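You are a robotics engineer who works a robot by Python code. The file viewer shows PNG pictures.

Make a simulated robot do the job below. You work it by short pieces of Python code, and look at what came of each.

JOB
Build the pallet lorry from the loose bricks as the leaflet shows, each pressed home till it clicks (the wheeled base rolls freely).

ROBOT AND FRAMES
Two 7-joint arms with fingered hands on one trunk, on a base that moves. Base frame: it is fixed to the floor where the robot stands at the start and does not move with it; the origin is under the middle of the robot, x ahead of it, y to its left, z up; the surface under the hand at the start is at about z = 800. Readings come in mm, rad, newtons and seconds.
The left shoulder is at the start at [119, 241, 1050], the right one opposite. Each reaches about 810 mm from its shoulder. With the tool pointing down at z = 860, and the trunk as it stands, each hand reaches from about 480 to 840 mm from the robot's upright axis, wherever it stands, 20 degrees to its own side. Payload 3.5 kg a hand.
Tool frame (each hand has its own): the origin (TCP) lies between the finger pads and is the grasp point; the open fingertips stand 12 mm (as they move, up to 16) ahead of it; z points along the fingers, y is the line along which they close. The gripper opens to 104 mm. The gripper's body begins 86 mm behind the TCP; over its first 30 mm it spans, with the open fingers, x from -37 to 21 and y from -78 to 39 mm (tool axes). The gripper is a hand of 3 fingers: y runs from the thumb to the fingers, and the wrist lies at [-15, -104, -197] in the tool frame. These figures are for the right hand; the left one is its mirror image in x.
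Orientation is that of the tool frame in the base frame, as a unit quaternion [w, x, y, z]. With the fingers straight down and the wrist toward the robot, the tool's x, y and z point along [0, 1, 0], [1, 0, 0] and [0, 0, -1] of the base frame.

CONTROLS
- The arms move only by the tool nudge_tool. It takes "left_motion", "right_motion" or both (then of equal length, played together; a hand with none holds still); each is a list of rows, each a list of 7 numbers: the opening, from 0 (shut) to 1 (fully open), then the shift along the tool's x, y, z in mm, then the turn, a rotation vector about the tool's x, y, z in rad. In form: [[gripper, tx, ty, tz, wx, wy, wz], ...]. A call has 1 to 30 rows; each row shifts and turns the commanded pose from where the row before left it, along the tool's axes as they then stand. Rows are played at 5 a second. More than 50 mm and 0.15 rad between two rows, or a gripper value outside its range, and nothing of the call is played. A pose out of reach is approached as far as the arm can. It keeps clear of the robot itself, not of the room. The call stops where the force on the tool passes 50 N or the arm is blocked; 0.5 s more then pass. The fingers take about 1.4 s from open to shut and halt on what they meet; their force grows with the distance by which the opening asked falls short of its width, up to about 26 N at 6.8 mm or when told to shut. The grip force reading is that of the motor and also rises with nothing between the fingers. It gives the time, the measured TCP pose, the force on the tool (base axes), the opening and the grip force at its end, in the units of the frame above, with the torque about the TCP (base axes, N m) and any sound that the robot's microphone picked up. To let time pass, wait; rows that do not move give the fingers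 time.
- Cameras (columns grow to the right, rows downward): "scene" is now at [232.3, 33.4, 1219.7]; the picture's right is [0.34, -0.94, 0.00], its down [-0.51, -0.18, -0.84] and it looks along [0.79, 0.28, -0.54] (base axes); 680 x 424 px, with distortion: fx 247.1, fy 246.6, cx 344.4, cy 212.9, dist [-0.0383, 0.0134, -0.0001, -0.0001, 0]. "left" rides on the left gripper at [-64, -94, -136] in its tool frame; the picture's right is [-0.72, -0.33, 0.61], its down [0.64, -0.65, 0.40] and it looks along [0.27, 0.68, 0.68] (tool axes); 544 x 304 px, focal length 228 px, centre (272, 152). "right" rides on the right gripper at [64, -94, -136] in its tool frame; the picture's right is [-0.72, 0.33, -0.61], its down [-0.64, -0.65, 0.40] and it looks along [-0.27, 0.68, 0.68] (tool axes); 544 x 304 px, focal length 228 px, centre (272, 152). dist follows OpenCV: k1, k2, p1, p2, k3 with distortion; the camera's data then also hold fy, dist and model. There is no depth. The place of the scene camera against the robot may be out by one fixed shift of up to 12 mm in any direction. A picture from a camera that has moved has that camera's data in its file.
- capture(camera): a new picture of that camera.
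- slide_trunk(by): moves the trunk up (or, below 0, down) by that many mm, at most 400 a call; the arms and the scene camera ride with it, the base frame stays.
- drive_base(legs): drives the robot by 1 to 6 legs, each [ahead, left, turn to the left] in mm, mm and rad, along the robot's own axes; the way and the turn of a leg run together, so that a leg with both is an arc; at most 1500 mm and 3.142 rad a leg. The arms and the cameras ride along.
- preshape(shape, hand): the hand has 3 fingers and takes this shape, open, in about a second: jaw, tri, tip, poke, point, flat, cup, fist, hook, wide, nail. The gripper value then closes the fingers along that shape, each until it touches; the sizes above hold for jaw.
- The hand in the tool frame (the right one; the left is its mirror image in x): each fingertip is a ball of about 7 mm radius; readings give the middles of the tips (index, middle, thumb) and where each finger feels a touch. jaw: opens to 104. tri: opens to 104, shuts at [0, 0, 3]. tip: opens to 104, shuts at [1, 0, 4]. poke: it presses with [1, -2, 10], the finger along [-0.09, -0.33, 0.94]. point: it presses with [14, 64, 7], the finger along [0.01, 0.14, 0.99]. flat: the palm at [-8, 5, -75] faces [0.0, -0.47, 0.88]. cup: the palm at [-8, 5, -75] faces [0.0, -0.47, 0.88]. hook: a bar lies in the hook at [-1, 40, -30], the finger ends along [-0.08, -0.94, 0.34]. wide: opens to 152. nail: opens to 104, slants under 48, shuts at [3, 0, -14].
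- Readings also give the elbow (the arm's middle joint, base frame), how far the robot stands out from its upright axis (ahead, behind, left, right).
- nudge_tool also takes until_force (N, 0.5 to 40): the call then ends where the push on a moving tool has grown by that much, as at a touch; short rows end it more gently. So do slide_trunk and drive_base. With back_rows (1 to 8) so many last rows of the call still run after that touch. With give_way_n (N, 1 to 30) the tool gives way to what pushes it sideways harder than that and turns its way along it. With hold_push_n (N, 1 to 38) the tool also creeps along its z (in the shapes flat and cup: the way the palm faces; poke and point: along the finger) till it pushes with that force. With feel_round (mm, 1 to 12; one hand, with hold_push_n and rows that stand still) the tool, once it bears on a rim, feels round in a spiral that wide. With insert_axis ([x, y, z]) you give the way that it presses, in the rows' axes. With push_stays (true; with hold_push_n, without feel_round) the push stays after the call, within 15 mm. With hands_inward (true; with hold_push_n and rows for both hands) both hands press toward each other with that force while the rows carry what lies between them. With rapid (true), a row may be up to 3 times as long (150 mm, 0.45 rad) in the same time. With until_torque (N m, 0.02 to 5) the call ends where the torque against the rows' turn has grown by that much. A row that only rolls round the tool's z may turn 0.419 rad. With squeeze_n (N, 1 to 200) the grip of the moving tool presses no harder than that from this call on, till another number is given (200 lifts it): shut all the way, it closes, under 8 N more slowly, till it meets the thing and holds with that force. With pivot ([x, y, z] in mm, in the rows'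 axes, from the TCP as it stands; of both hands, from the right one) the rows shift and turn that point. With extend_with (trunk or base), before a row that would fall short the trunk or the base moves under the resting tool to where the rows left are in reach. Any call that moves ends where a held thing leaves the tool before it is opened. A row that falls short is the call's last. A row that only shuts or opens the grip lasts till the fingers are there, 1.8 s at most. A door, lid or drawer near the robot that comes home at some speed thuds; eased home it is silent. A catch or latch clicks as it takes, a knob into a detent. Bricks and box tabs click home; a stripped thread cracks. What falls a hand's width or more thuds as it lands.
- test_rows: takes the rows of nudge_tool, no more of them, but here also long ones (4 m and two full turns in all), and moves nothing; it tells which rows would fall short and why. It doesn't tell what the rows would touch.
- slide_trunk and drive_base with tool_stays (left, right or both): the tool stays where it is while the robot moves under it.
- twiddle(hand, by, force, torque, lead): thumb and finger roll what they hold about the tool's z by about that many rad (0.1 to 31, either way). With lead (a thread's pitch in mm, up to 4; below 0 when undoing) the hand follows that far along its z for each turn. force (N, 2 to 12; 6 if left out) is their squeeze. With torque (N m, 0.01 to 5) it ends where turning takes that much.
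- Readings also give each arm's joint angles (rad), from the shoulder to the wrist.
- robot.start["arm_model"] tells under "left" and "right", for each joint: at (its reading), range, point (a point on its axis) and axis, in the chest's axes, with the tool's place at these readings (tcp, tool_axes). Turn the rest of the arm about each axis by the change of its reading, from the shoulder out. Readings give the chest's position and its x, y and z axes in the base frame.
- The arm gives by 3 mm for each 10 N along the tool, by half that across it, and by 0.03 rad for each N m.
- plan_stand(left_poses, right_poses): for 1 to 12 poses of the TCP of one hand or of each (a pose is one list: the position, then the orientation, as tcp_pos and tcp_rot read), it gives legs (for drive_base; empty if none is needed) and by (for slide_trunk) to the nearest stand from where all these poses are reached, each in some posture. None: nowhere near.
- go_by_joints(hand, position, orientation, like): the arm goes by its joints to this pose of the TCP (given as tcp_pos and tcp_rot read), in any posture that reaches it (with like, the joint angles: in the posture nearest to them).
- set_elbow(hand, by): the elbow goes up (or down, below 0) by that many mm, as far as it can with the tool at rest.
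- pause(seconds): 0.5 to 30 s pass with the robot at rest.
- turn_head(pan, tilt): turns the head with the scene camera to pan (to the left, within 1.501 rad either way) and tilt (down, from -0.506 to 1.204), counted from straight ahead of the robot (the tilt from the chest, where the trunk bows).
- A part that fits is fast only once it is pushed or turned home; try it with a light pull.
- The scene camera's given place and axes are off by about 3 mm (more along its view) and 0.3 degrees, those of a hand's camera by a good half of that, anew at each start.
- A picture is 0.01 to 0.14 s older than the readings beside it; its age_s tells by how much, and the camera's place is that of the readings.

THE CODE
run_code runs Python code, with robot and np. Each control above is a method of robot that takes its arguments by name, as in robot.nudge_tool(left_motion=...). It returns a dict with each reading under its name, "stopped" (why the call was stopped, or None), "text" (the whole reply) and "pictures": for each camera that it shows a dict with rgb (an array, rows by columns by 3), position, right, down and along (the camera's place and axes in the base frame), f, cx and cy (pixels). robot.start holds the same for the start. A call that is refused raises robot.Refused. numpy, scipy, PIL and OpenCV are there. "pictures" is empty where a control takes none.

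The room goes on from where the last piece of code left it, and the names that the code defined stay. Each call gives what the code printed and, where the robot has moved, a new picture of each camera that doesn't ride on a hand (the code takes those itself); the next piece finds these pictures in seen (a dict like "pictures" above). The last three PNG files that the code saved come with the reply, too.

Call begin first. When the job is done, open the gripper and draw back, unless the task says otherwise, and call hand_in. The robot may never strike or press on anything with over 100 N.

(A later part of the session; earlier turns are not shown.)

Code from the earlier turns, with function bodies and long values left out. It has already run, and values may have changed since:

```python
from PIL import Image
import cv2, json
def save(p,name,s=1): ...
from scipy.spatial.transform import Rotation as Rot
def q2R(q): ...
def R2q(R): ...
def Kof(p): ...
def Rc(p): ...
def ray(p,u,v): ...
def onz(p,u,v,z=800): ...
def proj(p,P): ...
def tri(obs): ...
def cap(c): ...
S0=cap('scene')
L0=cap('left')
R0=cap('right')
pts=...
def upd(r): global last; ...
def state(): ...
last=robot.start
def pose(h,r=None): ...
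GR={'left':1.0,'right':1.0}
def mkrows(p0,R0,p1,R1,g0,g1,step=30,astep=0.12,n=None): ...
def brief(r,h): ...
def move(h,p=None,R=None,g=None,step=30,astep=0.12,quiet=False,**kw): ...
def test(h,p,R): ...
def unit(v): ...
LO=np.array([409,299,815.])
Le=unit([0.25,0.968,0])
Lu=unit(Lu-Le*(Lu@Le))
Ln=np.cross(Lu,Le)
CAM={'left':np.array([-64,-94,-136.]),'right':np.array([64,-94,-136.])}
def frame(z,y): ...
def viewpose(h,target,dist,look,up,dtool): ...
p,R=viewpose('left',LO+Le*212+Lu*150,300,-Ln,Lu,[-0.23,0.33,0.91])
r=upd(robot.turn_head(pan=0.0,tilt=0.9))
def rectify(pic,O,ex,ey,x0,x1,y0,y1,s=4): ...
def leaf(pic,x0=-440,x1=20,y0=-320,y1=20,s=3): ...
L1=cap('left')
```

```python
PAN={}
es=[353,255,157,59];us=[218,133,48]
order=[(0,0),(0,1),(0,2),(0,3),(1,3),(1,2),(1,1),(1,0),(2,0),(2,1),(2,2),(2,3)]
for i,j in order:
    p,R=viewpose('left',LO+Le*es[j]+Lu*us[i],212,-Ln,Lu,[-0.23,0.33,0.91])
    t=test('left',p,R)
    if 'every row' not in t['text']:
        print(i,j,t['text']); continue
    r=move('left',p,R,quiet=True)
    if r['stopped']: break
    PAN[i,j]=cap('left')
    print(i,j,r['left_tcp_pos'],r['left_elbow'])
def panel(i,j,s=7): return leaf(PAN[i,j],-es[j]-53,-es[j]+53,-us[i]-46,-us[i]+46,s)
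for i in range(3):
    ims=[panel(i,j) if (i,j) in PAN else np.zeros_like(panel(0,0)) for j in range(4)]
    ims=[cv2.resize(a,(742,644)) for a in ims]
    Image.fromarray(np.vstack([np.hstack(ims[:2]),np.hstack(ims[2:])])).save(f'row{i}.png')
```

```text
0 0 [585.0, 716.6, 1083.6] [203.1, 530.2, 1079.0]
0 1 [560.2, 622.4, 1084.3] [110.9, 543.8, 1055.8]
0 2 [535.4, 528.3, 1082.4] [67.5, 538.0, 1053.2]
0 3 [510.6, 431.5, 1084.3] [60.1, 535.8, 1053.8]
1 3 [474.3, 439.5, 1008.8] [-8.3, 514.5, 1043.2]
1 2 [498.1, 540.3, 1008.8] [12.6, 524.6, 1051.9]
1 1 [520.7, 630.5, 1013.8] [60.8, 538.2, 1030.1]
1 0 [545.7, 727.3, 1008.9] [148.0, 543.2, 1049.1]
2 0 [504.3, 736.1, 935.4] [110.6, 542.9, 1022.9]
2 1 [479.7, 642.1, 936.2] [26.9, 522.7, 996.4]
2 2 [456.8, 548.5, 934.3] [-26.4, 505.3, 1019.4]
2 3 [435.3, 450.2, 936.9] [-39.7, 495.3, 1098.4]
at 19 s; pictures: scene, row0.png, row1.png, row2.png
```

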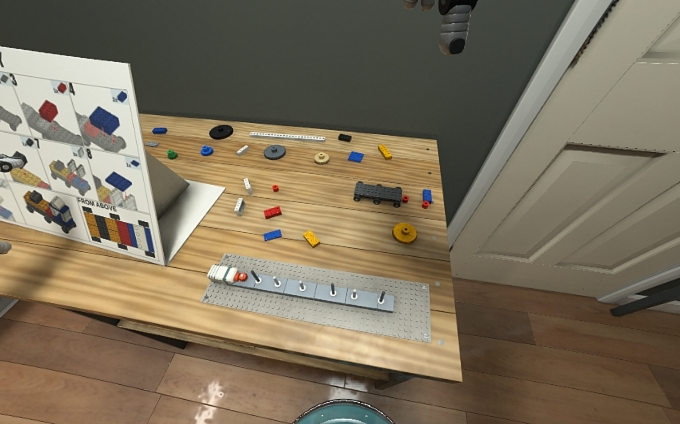

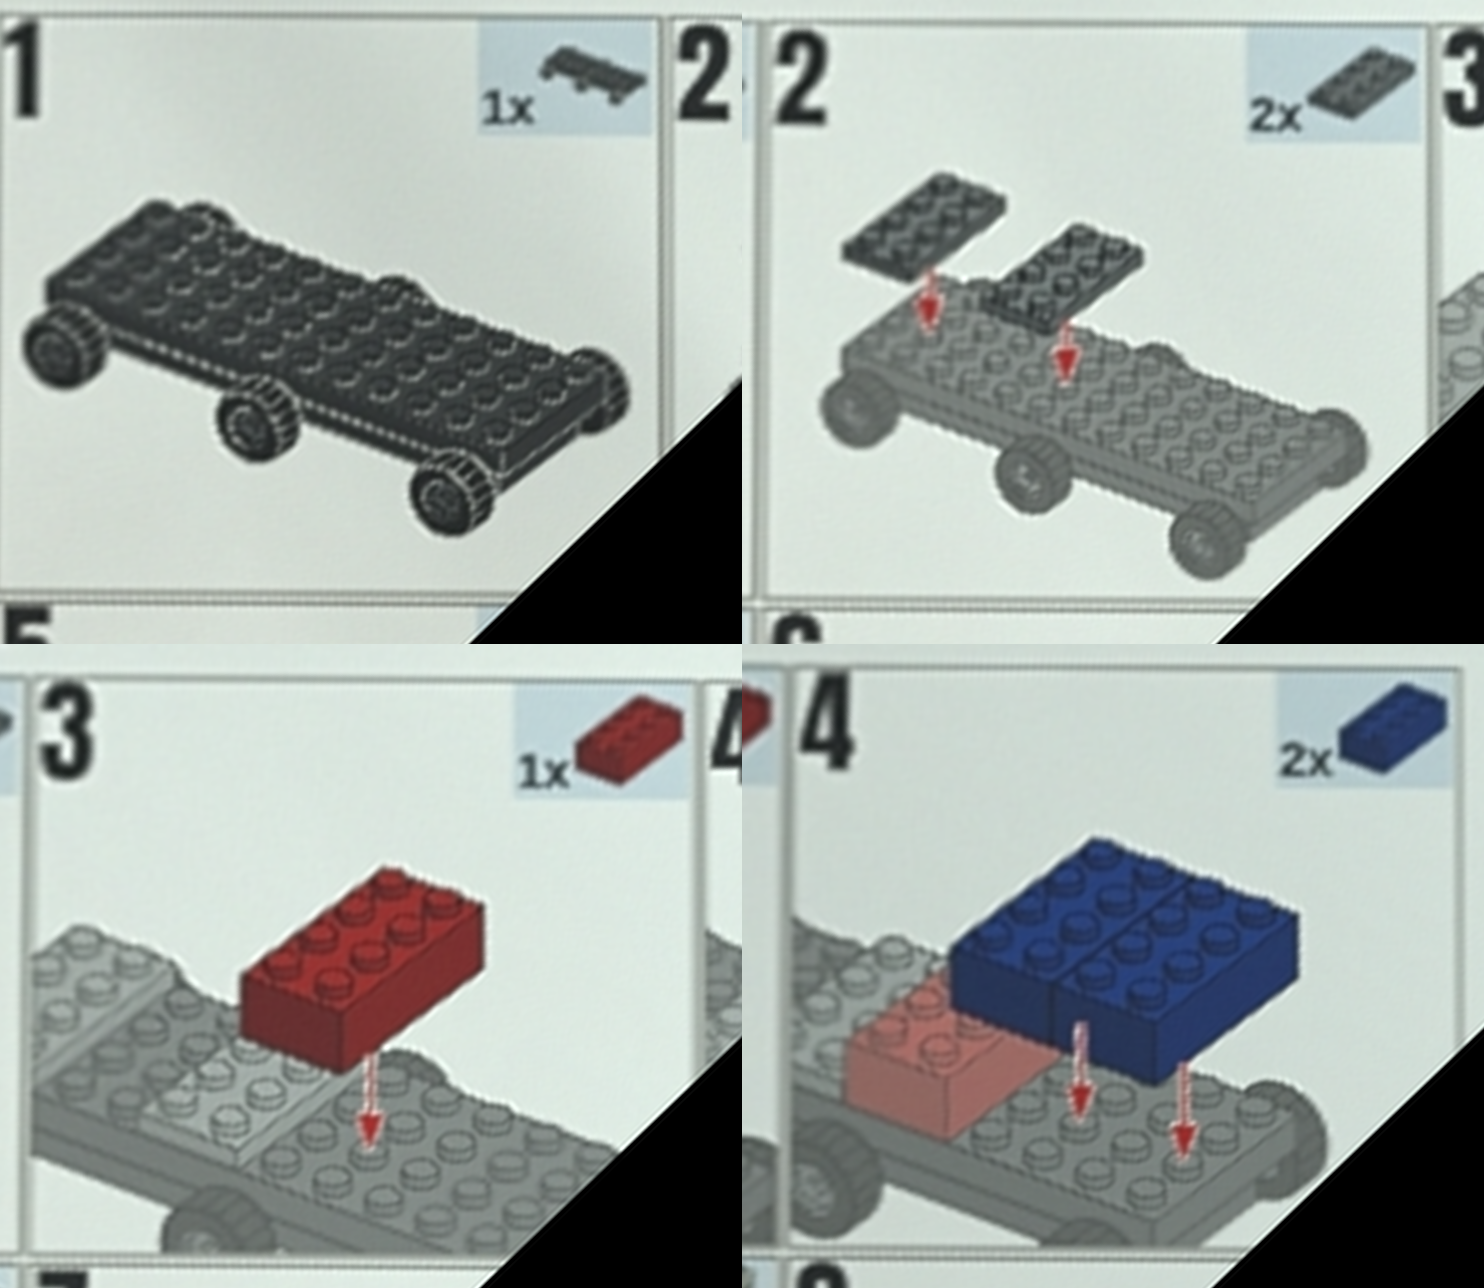

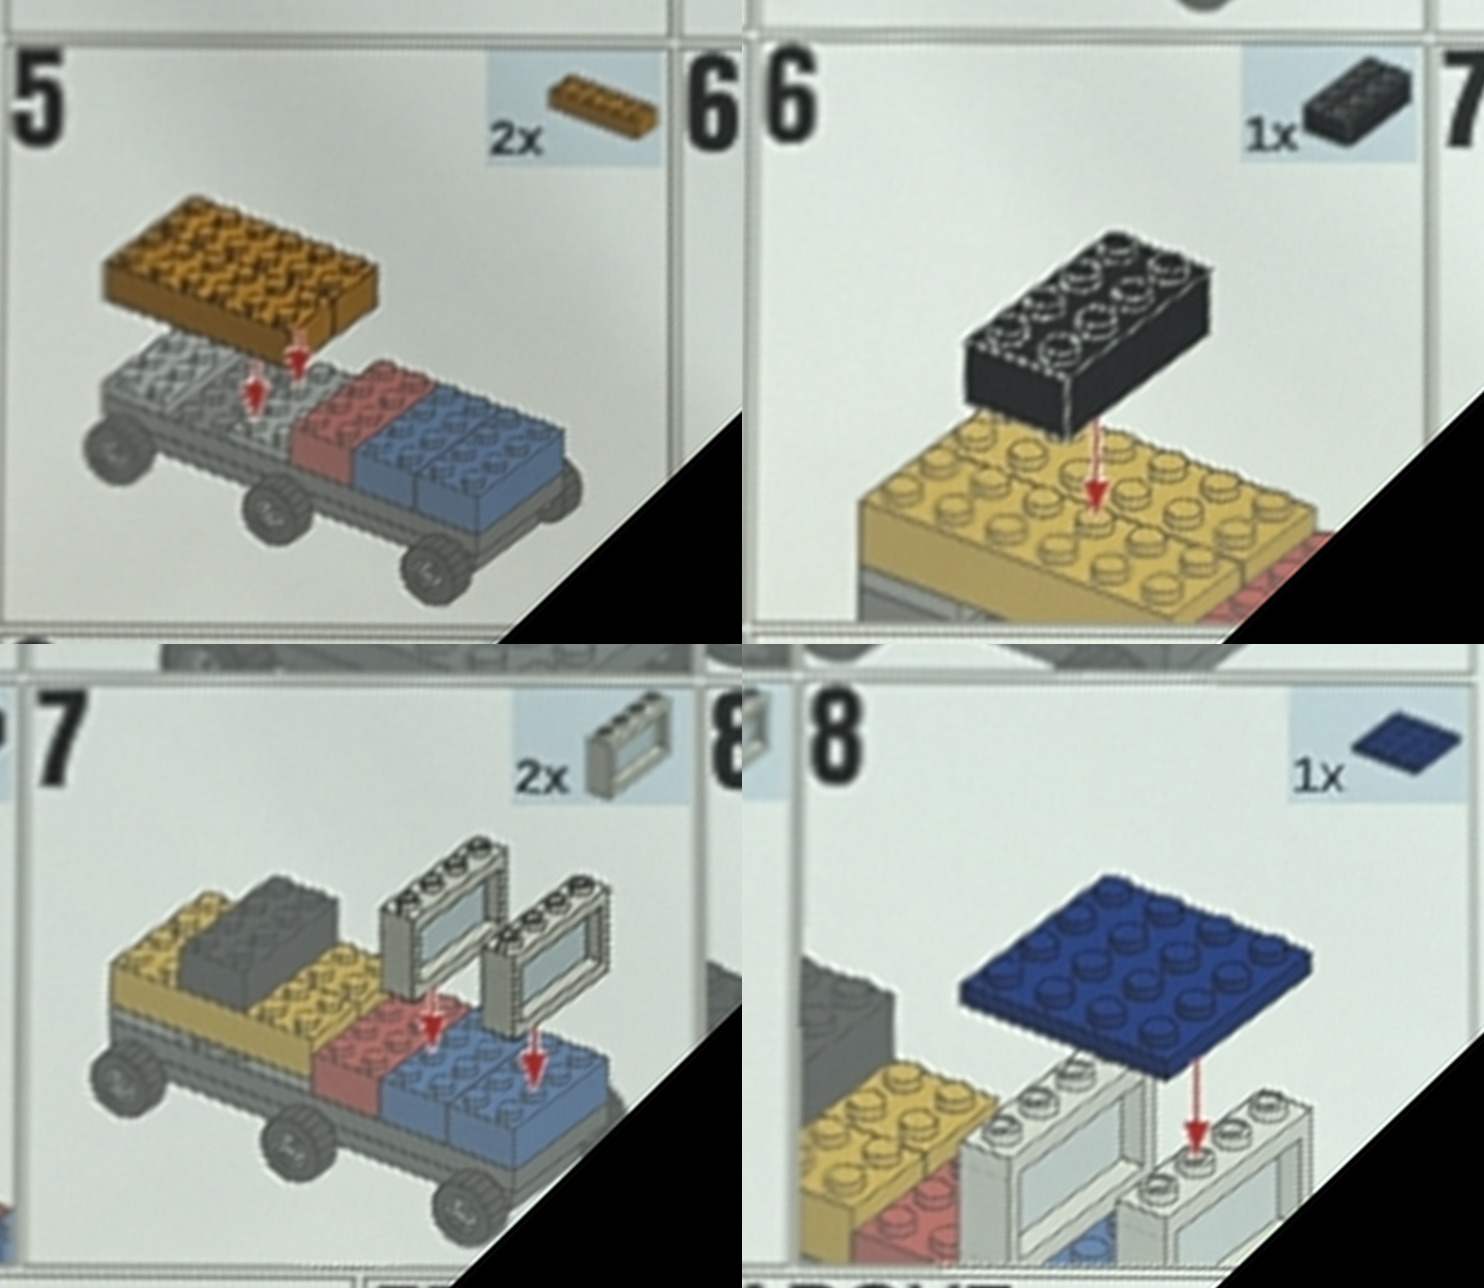

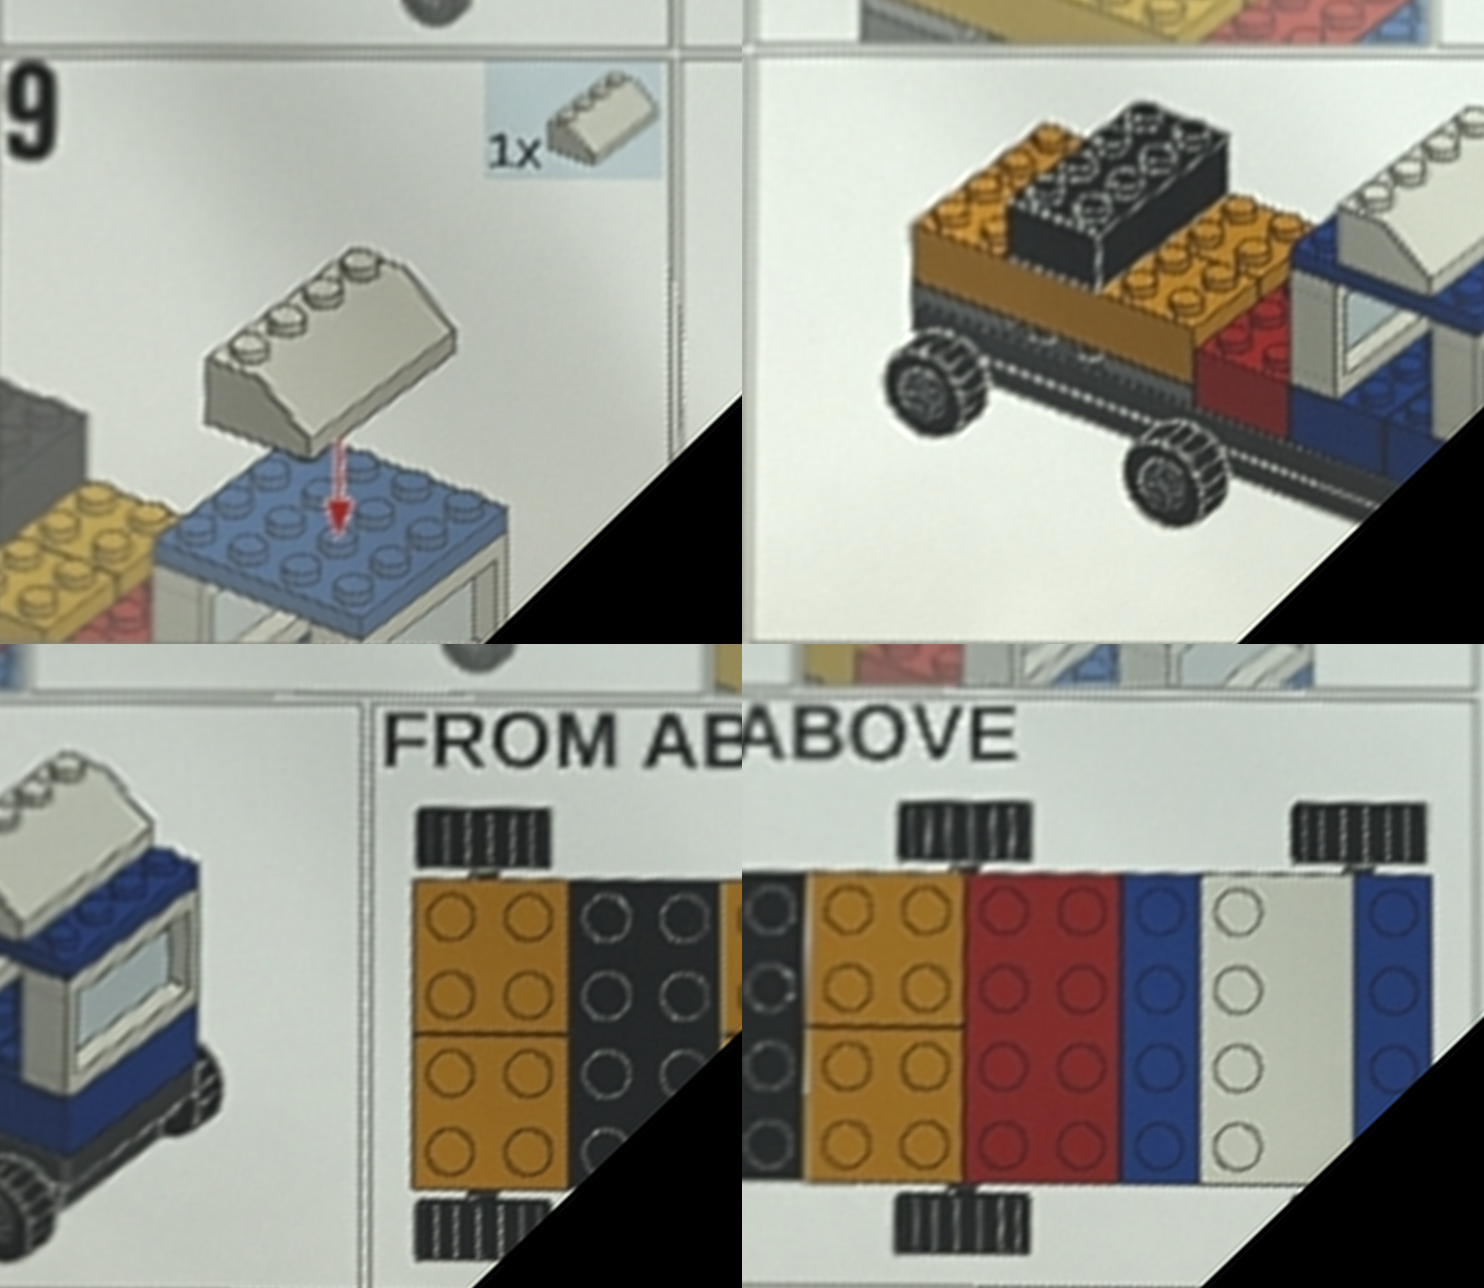

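```python
RD=frame([0,0,-1],[1,0,0])
p,R=pose('left')
move('left',p+Ln*60+np.array([0,0,130]),R)
r=upd(robot.slide_trunk(by=350));print(r['text'])
r=upd(robot.turn_head(pan=0.6,tilt=0.85));S1=cap('scene');save(S1,'scene.png',2.5)
L2=cap('left');save(L2,'left.png',2.5)
```

```text
left t 20.2 pos [383.3, 464.8, 1096.7] q [0.211, 0.707, 0.601, 0.307] F [0.8, 0.3, 0.4] w 103.6 gf 0.1 stop None
   > left joints allow a turn about the tool's z of: [1.92, -0.175]
t: 25.1
left_tcp_pos: [383.4, 464.3, 1445.0]
left_tcp_rot: [0.211, 0.707, 0.601, 0.307]
left_ft_force: [-0.3, 0.2, -0.8]
left_wrist_torque: [0.0, -0.01, -0.02]
left_grip_width: 103.6
left_grip_force: 0.0
left_shape: jaw
left_fingertips: [[-6.4, 57.8, 3.0], [10.8, 59.0, 4.1], [0.0, -58.6, 2.7]]
left_joint angles: [1.173, 2.171, -0.892, 2.229, 1.606, -0.298, 0.166]
left_elbow: [-102.2, 501.7, 1479.8]
right_tcp_pos: [466.9, -74.7, 1481.4]
right_tcp_rot: [0.001, 0.707, 0.708, -0.001]
right_ft_force: [-0.7, -0.3, 0.9]
right_wrist_torque: [-0.03, 0.0, 0.01]
right_grip_width: 103.5
right_grip_force: 0.0
right_shape: jaw
right_fingertips: [[6.1, 57.8, 3.2], [-10.8, 59.3, 4.5], [0.8, -58.8, 2.1]]
right_joint angles: [1.883, 0.278, -0.981, 1.531, 1.168, -2.012, 1.056]
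right_elbow: [306.5, -298.9, 1501.3]
trunk travel left (down, up): [-499.0, 255.0]
robot x, y, heading: [0.6, 2.2, 0.001]
stands out: [542.0, 240.0, 569.0, 373.0]
chest position: [7.9, 1.6, 1402.4]
chest axes: [[0.9997, 0.0, -0.0237], [0.0, 1.0, -0.0001], [0.0237, 0.0001, 0.9997]]
head pan, tilt: [0.002, 0.901]
at 26 s; pictures: scene, scene.png, left.png
```

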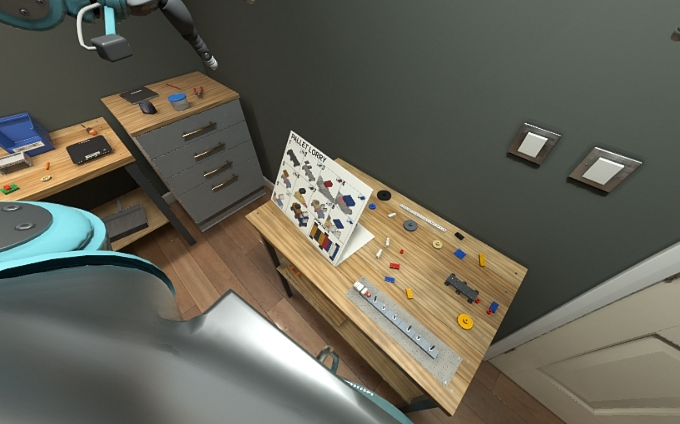

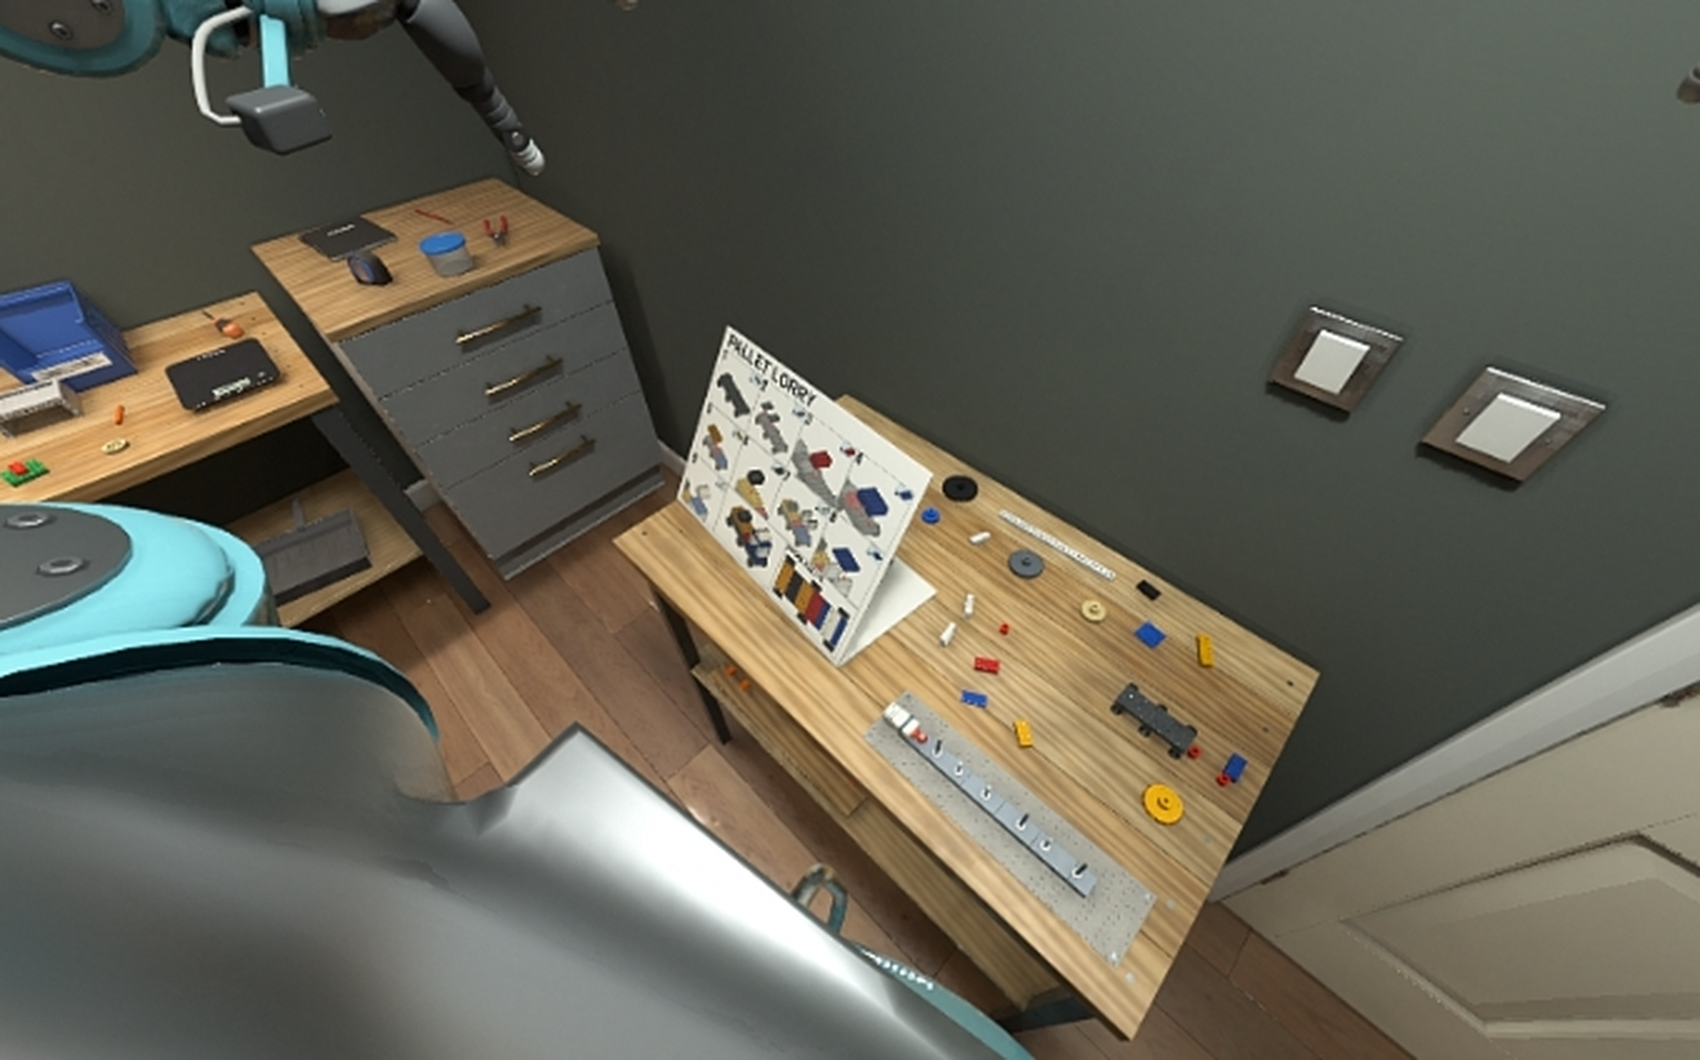

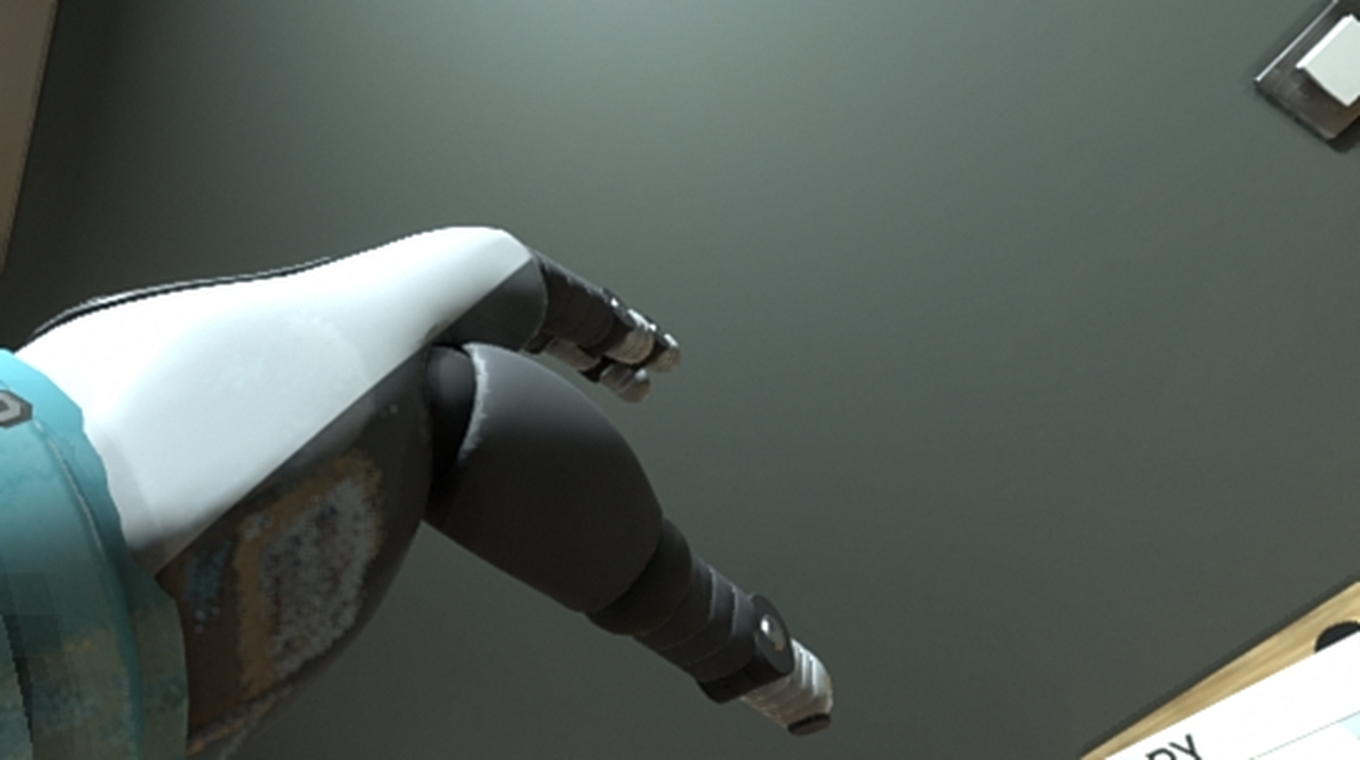

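```python
def RY(deg): 
    a=np.radians(deg); return frame([0,0,-1],[np.cos(a),np.sin(a),0])
for h,p,yw in [('left',(600,404,1220),90),('left',(620,400,1220),70),('left',(640,380,1220),50),('right',(600,100,1200),60),('right',(600,50,1150),45)]:
    t=test(h,p,RY(yw));print(h,p,yw,t['text'])
```

```text
left (600, 404, 1220) 90 every row is in reach
left fingertips at the last pose, as now bent (base frame): [[607.0, 463.0, 1217.0], [590.0, 464.0, 1216.0], [601.0, 346.0, 1218.0]]
left (620, 400, 1220) 70 every row is in reach
left fingertips at the last pose, as now bent (base frame): [[646.0, 454.0, 1217.0], [631.0, 460.0, 1216.0], [601.0, 346.0, 1218.0]]
left (640, 380, 1220) 50 every row is in reach
left fingertips at the last pose, as now bent (base frame): [[683.0, 422.0, 1217.0], [671.0, 434.0, 1216.0], [604.0, 336.0, 1218.0]]
right (600, 100, 1200) 60 every row is in reach
right fingertips at the last pose, as now bent (base frame): [[623.0, 154.0, 1197.0], [638.0, 146.0, 1196.0], [570.0, 50.0, 1198.0]]
right (600, 50, 1150) 45 every row is in reach
right fingertips at the last pose, as now bent (base frame): [[636.0, 96.0, 1147.0], [649.0, 85.0, 1146.0], [558.0, 9.0, 1148.0]]
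at 26 s; pictures: scene
```

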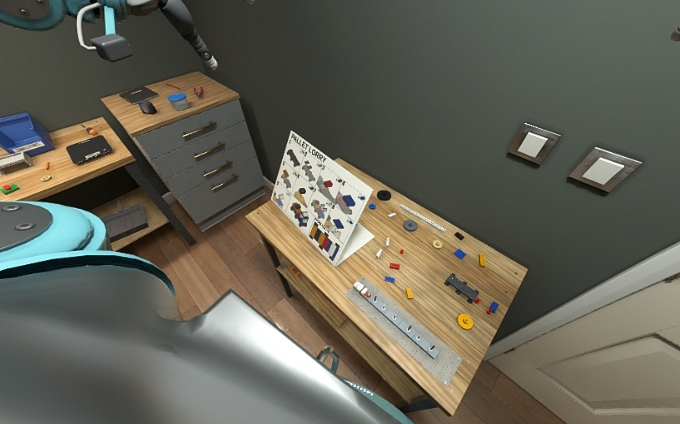

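```python
move('left',(620,400,1220),RY(75))
L3=cap('left');save(L3,'left.png',2.5)
def top(pic,x0,x1,y0,y1,z=812,s=3):
    # picture up = +x, picture right = -y
    return rectify(pic,np.array([0,0,z]),np.array([0,-1.,0]),np.array([-1.,0,0]),-y1,-y0,-x1,-x0,s)
Image.fromarray(top(L3,500,950,200,800,s=2.5)).save('top.png')
print(last['text'])
```

```text
left t 29.7 pos [620.1, 400.3, 1219.9] q [-0.004, 0.127, 0.992, -0.001] F [-0.6, 0.0, 0.2] w 103.6 gf 0.0 stop None
   > left joints allow a turn about the tool's z of: [2.094, -0.175]
t: 29.7
left_tcp_pos: [620.1, 400.3, 1219.9]
left_tcp_rot: [-0.004, 0.127, 0.992, -0.001]
left_ft_force: [-0.6, 0.0, 0.2]
left_wrist_torque: [-0.01, -0.01, 0.01]
left_grip_width: 103.6
left_grip_force: 0.0
left_shape: jaw
left_fingertips: [[-6.4, 57.8, 3.0], [10.8, 59.0, 4.1], [0.0, -58.6, 2.7]]
left_joint angles: [1.401, 0.442, -0.965, 0.813, 0.415, -1.768, 1.421]
left_elbow: [308.3, 347.5, 1363.5]
right_tcp_pos: [467.7, -75.2, 1483.0]
right_tcp_rot: [0.001, 0.707, 0.708, -0.001]
right_ft_force: [0.2, -0.2, 0.1]
right_wrist_torque: [0.0, 0.01, -0.02]
right_grip_width: 103.5
right_grip_force: 0.1
right_shape: jaw
right_fingertips: [[6.1, 57.8, 3.2], [-10.8, 59.3, 4.5], [0.8, -58.8, 2.1]]
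right_joint angles: [1.883, 0.276, -0.983, 1.527, 1.168, -2.011, 1.052]
right_elbow: [306.5, -298.9, 1501.3]
left joints allow a turn about the tool's z of: [2.094, -0.175]
trunk travel left (down, up): [-499.0, 255.0]
robot x, y, heading: [0.6, 2.2, 0.001]
stands out: [674.0, 240.0, 479.0, 374.0]
chest position: [8.9, 0.3, 1402.9]
chest axes: [[0.9997, 0.0, -0.0237], [0.0, 1.0, 0.0003], [0.0237, -0.0003, 0.9997]]
head pan, tilt: [0.6, 0.85]
at 30 s; pictures: scene, left.png, top.png
```

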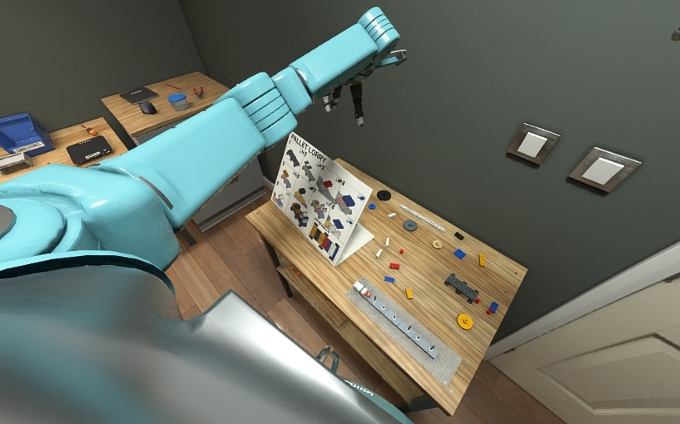

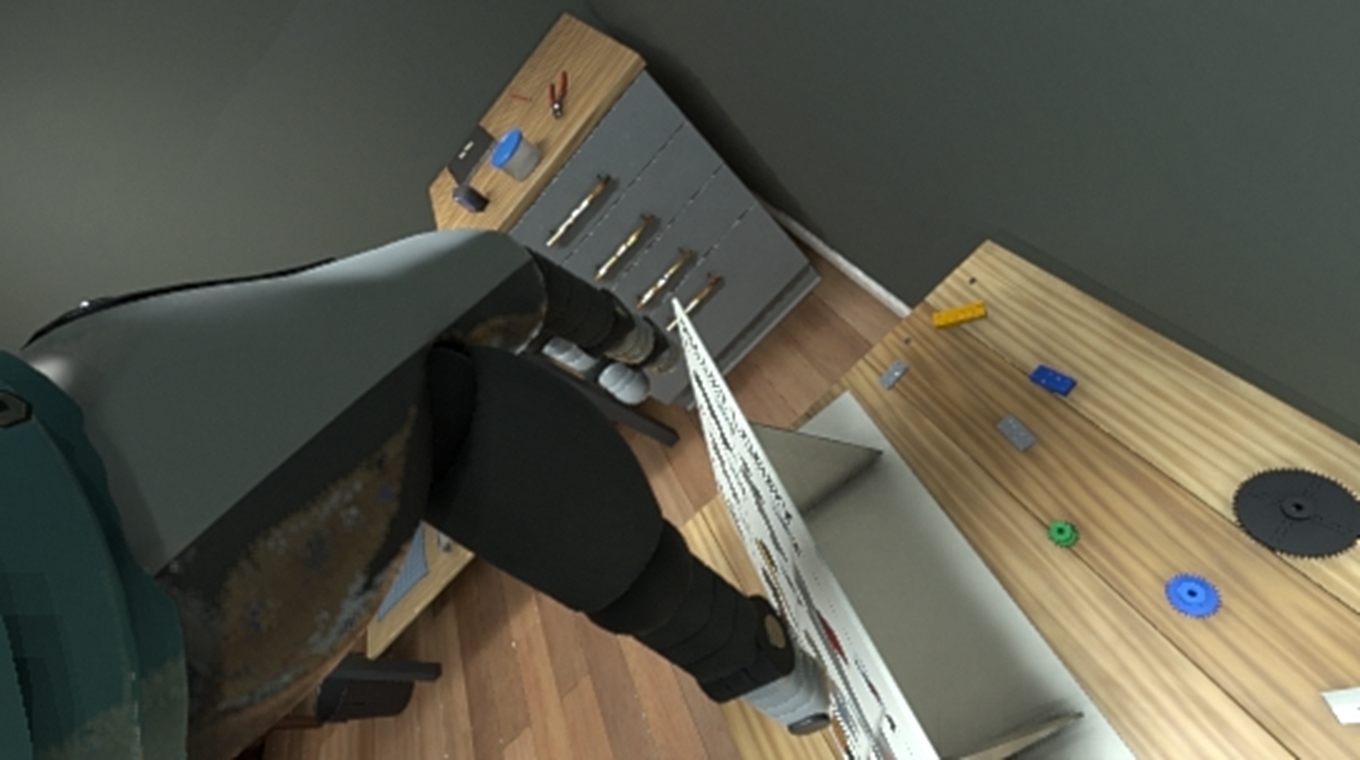

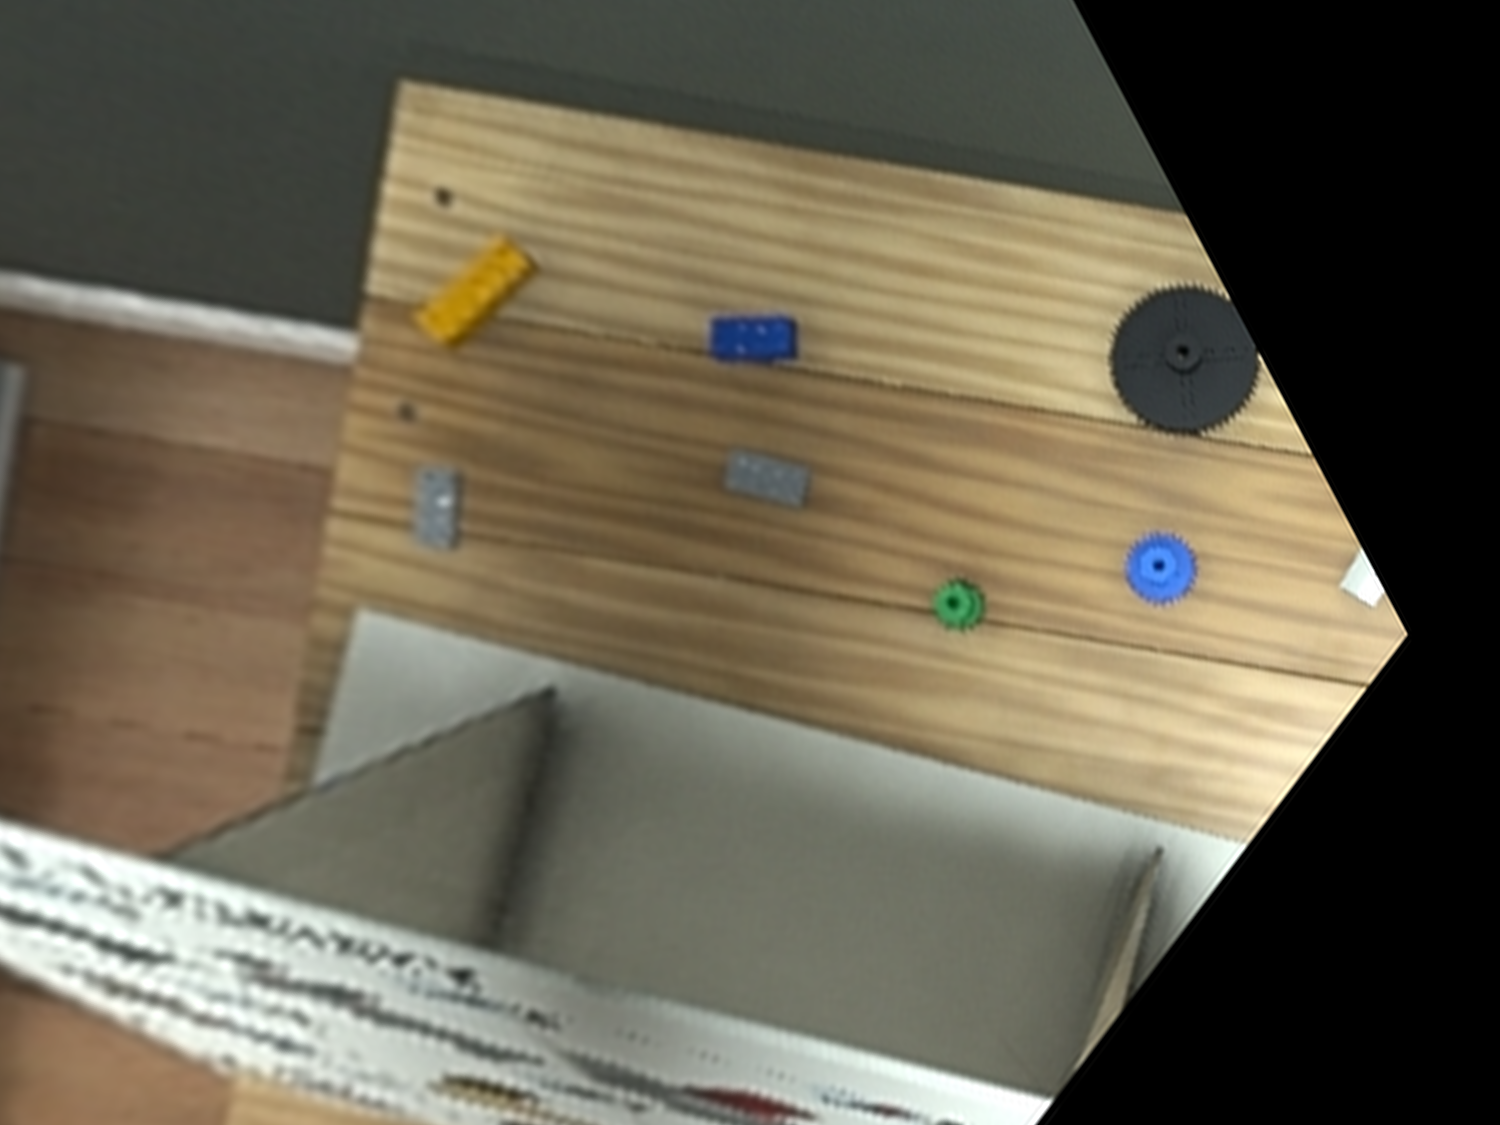

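```python
move('left',(450,200,1450),RY(0))
r=upd(robot.slide_trunk(by=-300));brief(r,'left');brief(r,'right');print(r['chest position'])
upd(robot.turn_head(pan=0.0,tilt=0.75))
SV=[]
for p in [(560,-50,980),(680,-130,980),(680,50,980),(560,-230,980)]:
    t=test('right',p,RY(0))
    if 'every row' not in t['text']: print(p,t['text']);continue
    move('right',p,RY(0));SV.append(cap('right'))
ims=[cv2.resize(s['rgb'],None,fx=1.7,fy=1.7,interpolation=cv2.INTER_LANCZOS4) for s in SV]
while len(ims)<4: ims.append(ims[0]*0)
Image.fromarray(np.vstack([np.hstack(ims[:2]),np.hstack(ims[2:])])).save('sv.png')
```

```text
left t 32.6 pos [447.4, 201.2, 1449.5] q [0.001, 0.708, 0.706, 0.002] F [0.5, 0.2, -0.8] w 103.6 gf 0.1 stop None
   > left joints allow a turn about the tool's z of: [2.094, -1.92]
left t 36.9 pos [448.2, 200.4, 1149.8] q [0.003, 0.708, 0.706, 0.002] F [-0.1, -0.2, 0.4] w 103.6 gf 0.2 stop None
right t 36.9 pos [465.3, -74.8, 1182.2] q [0.001, 0.707, 0.707, 0.001] F [1.5, -0.2, 0.5] w 103.5 gf 0.0 stop None
[80.0, 0.9, 1106.7]
right t 40.5 pos [559.3, -52.4, 978.5] q [0.0, 0.707, 0.707, -0.001] F [0.1, -0.4, 0.1] w 103.5 gf 0.0 stop None
   > right joints allow a turn about the tool's z of: [1.92, -2.443]
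right t 42.0 pos [681.1, -127.1, 982.9] q [-0.001, 0.707, 0.707, -0.001] F [0.2, -0.1, 0.1] w 103.5 gf 0.1 stop None
   > right joints allow a turn about the tool's z of: [1.222, -1.222]
right t 43.6 pos [678.5, 48.3, 980.1] q [0.001, 0.707, 0.707, 0.0] F [-0.9, 0.3, -0.4] w 103.5 gf 0.0 stop None
   > right joints allow a turn about the tool's z of: [0.349, -1.047]
right t 46.2 pos [558.5, -229.2, 975.9] q [0.001, 0.706, 0.708, 0.002] F [0.2, 0.2, -0.2] w 103.5 gf 0.1 stop None
   > right joints allow a turn about the tool's z of: [2.618, -2.618]
at 46 s; pictures: scene, sv.png
```

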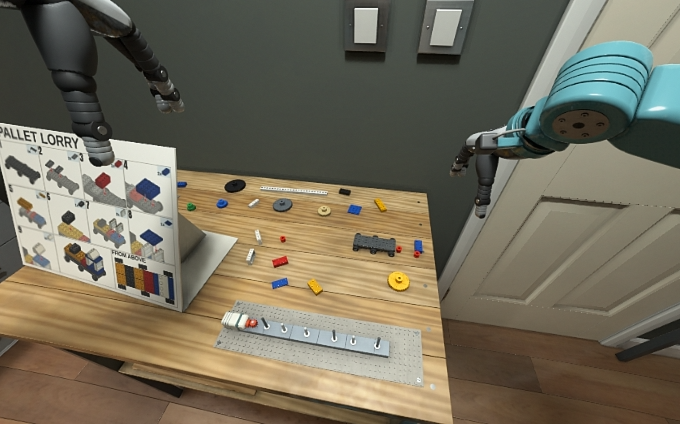

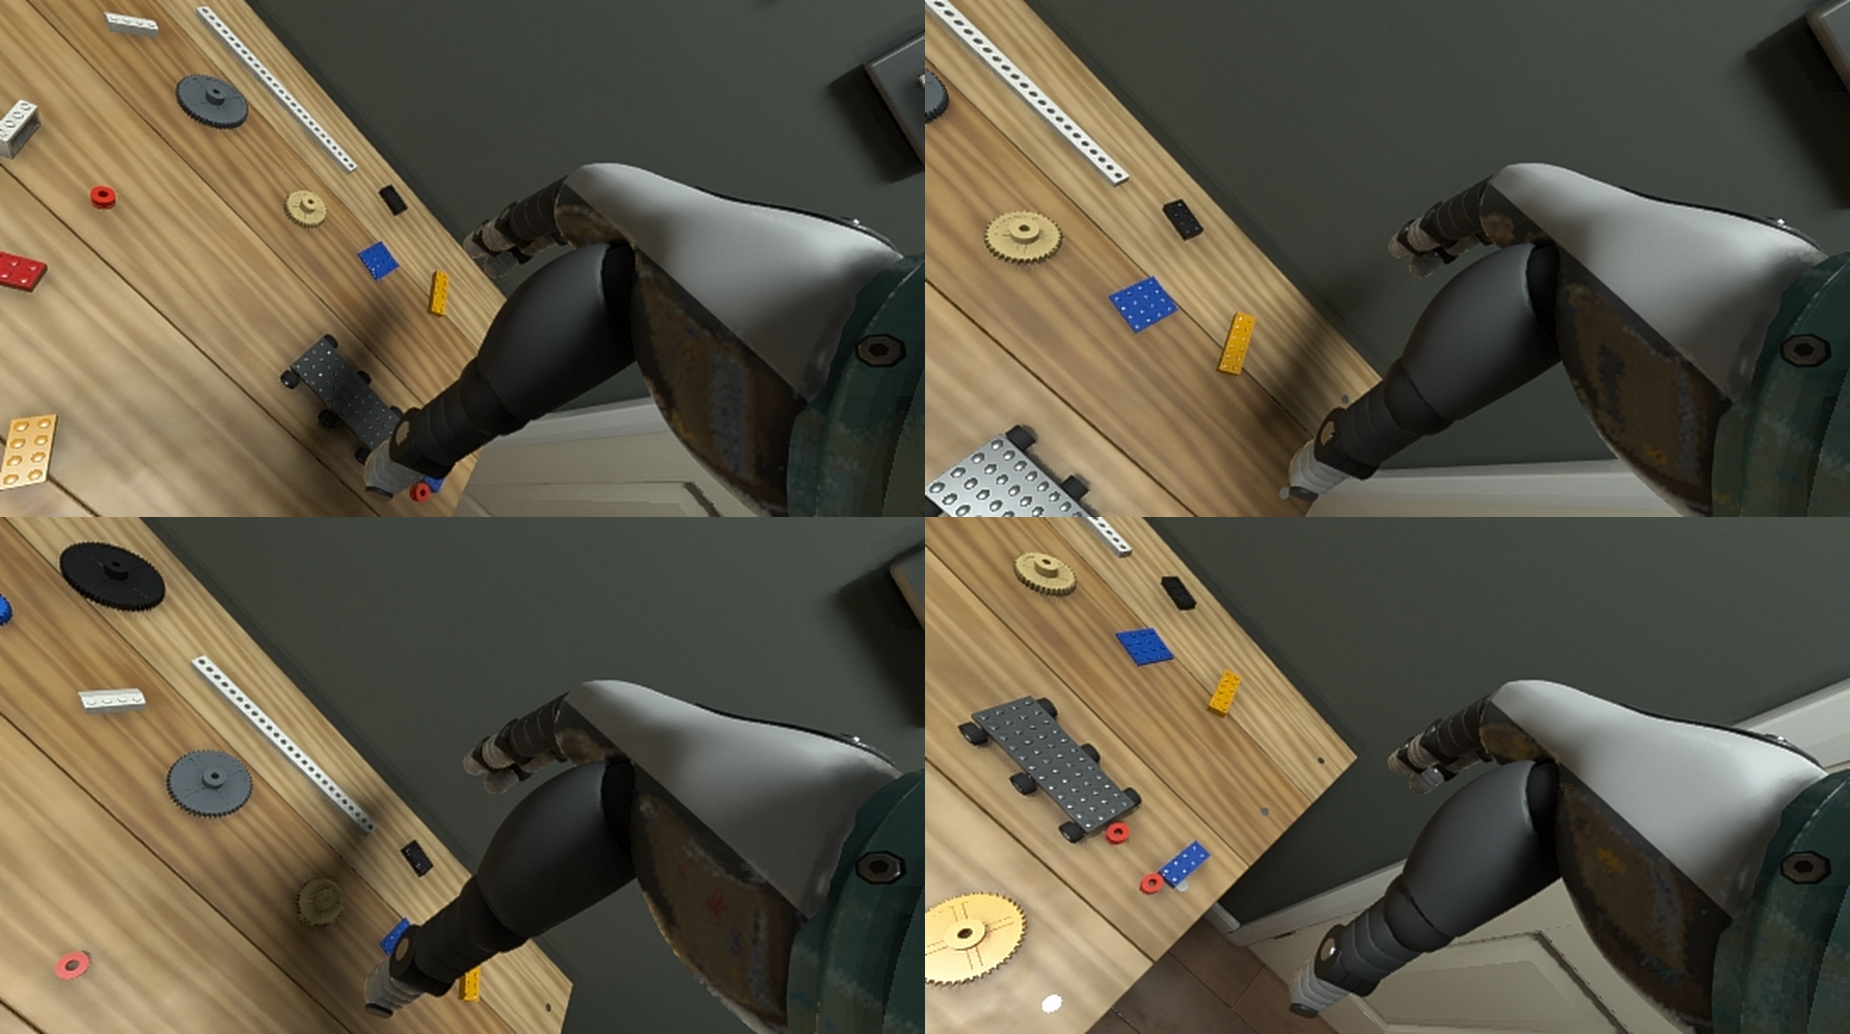

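```python
def settle(t=0.5): return upd(robot.pause(seconds=t))
SV2=[]
for p in [(560,-200,920),(450,0,920),(480,80,920)]:
    t=test('right',p,RY(0))
    if 'every row' not in t['text']: print(p,t['text']);continue
    move('right',p,RY(0),quiet=True);r=settle();brief(r,'right');SV2.append(cap('right'))
ims=[cv2.resize(s['rgb'][:,:300],None,fx=2.2,fy=2.2,interpolation=cv2.INTER_LANCZOS4) for s in SV2]
Image.fromarray(np.hstack(ims)).save('sv.png')
def gray(a): return cv2.cvtColor(a,cv2.COLOR_RGB2GRAY).astype(np.float32)
def hp(a,s=6): g=gray(a); return g-cv2.GaussianBlur(g,(0,0),s)
for z in range(800,822,2):
    a=hp(top(SV2[1],540,640,40,120,z,2));b=hp(top(SV2[2],540,640,40,120,z,2))
    c=hp(top(SV[0],640,740,20,120,z,2));d=hp(top(SV[1],640,740,20,120,z,2))
    print(z,round(np.corrcoef(a.ravel(),b.ravel())[0,1],3),round(np.corrcoef(c.ravel(),d.ravel())[0,1],3))
```

```text
right t 47.8 pos [562.1, -200.6, 921.6] q [0.001, 0.707, 0.708, 0.001] F [-0.1, -0.3, -0.2] w 103.5 gf 0.1 stop None
right t 50.4 pos [448.7, 2.5, 921.7] q [-0.001, 0.707, 0.707, -0.002] F [-0.6, -0.4, -0.6] w 103.5 gf 0.0 stop None
right t 51.9 pos [480.2, 79.0, 918.0] q [-0.001, 0.707, 0.707, -0.001] F [0.2, 1.0, -0.7] w 103.5 gf 0.0 stop None
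800 0.898 0.182
802 0.868 0.263
804 0.835 0.25
806 0.795 0.195
808 0.744 0.166
810 0.682 0.141
812 0.621 0.091
814 0.569 0.06
816 0.53 0.08
818 0.494 0.116
820 0.462 0.129
at 52 s; pictures: scene, sv.png
```

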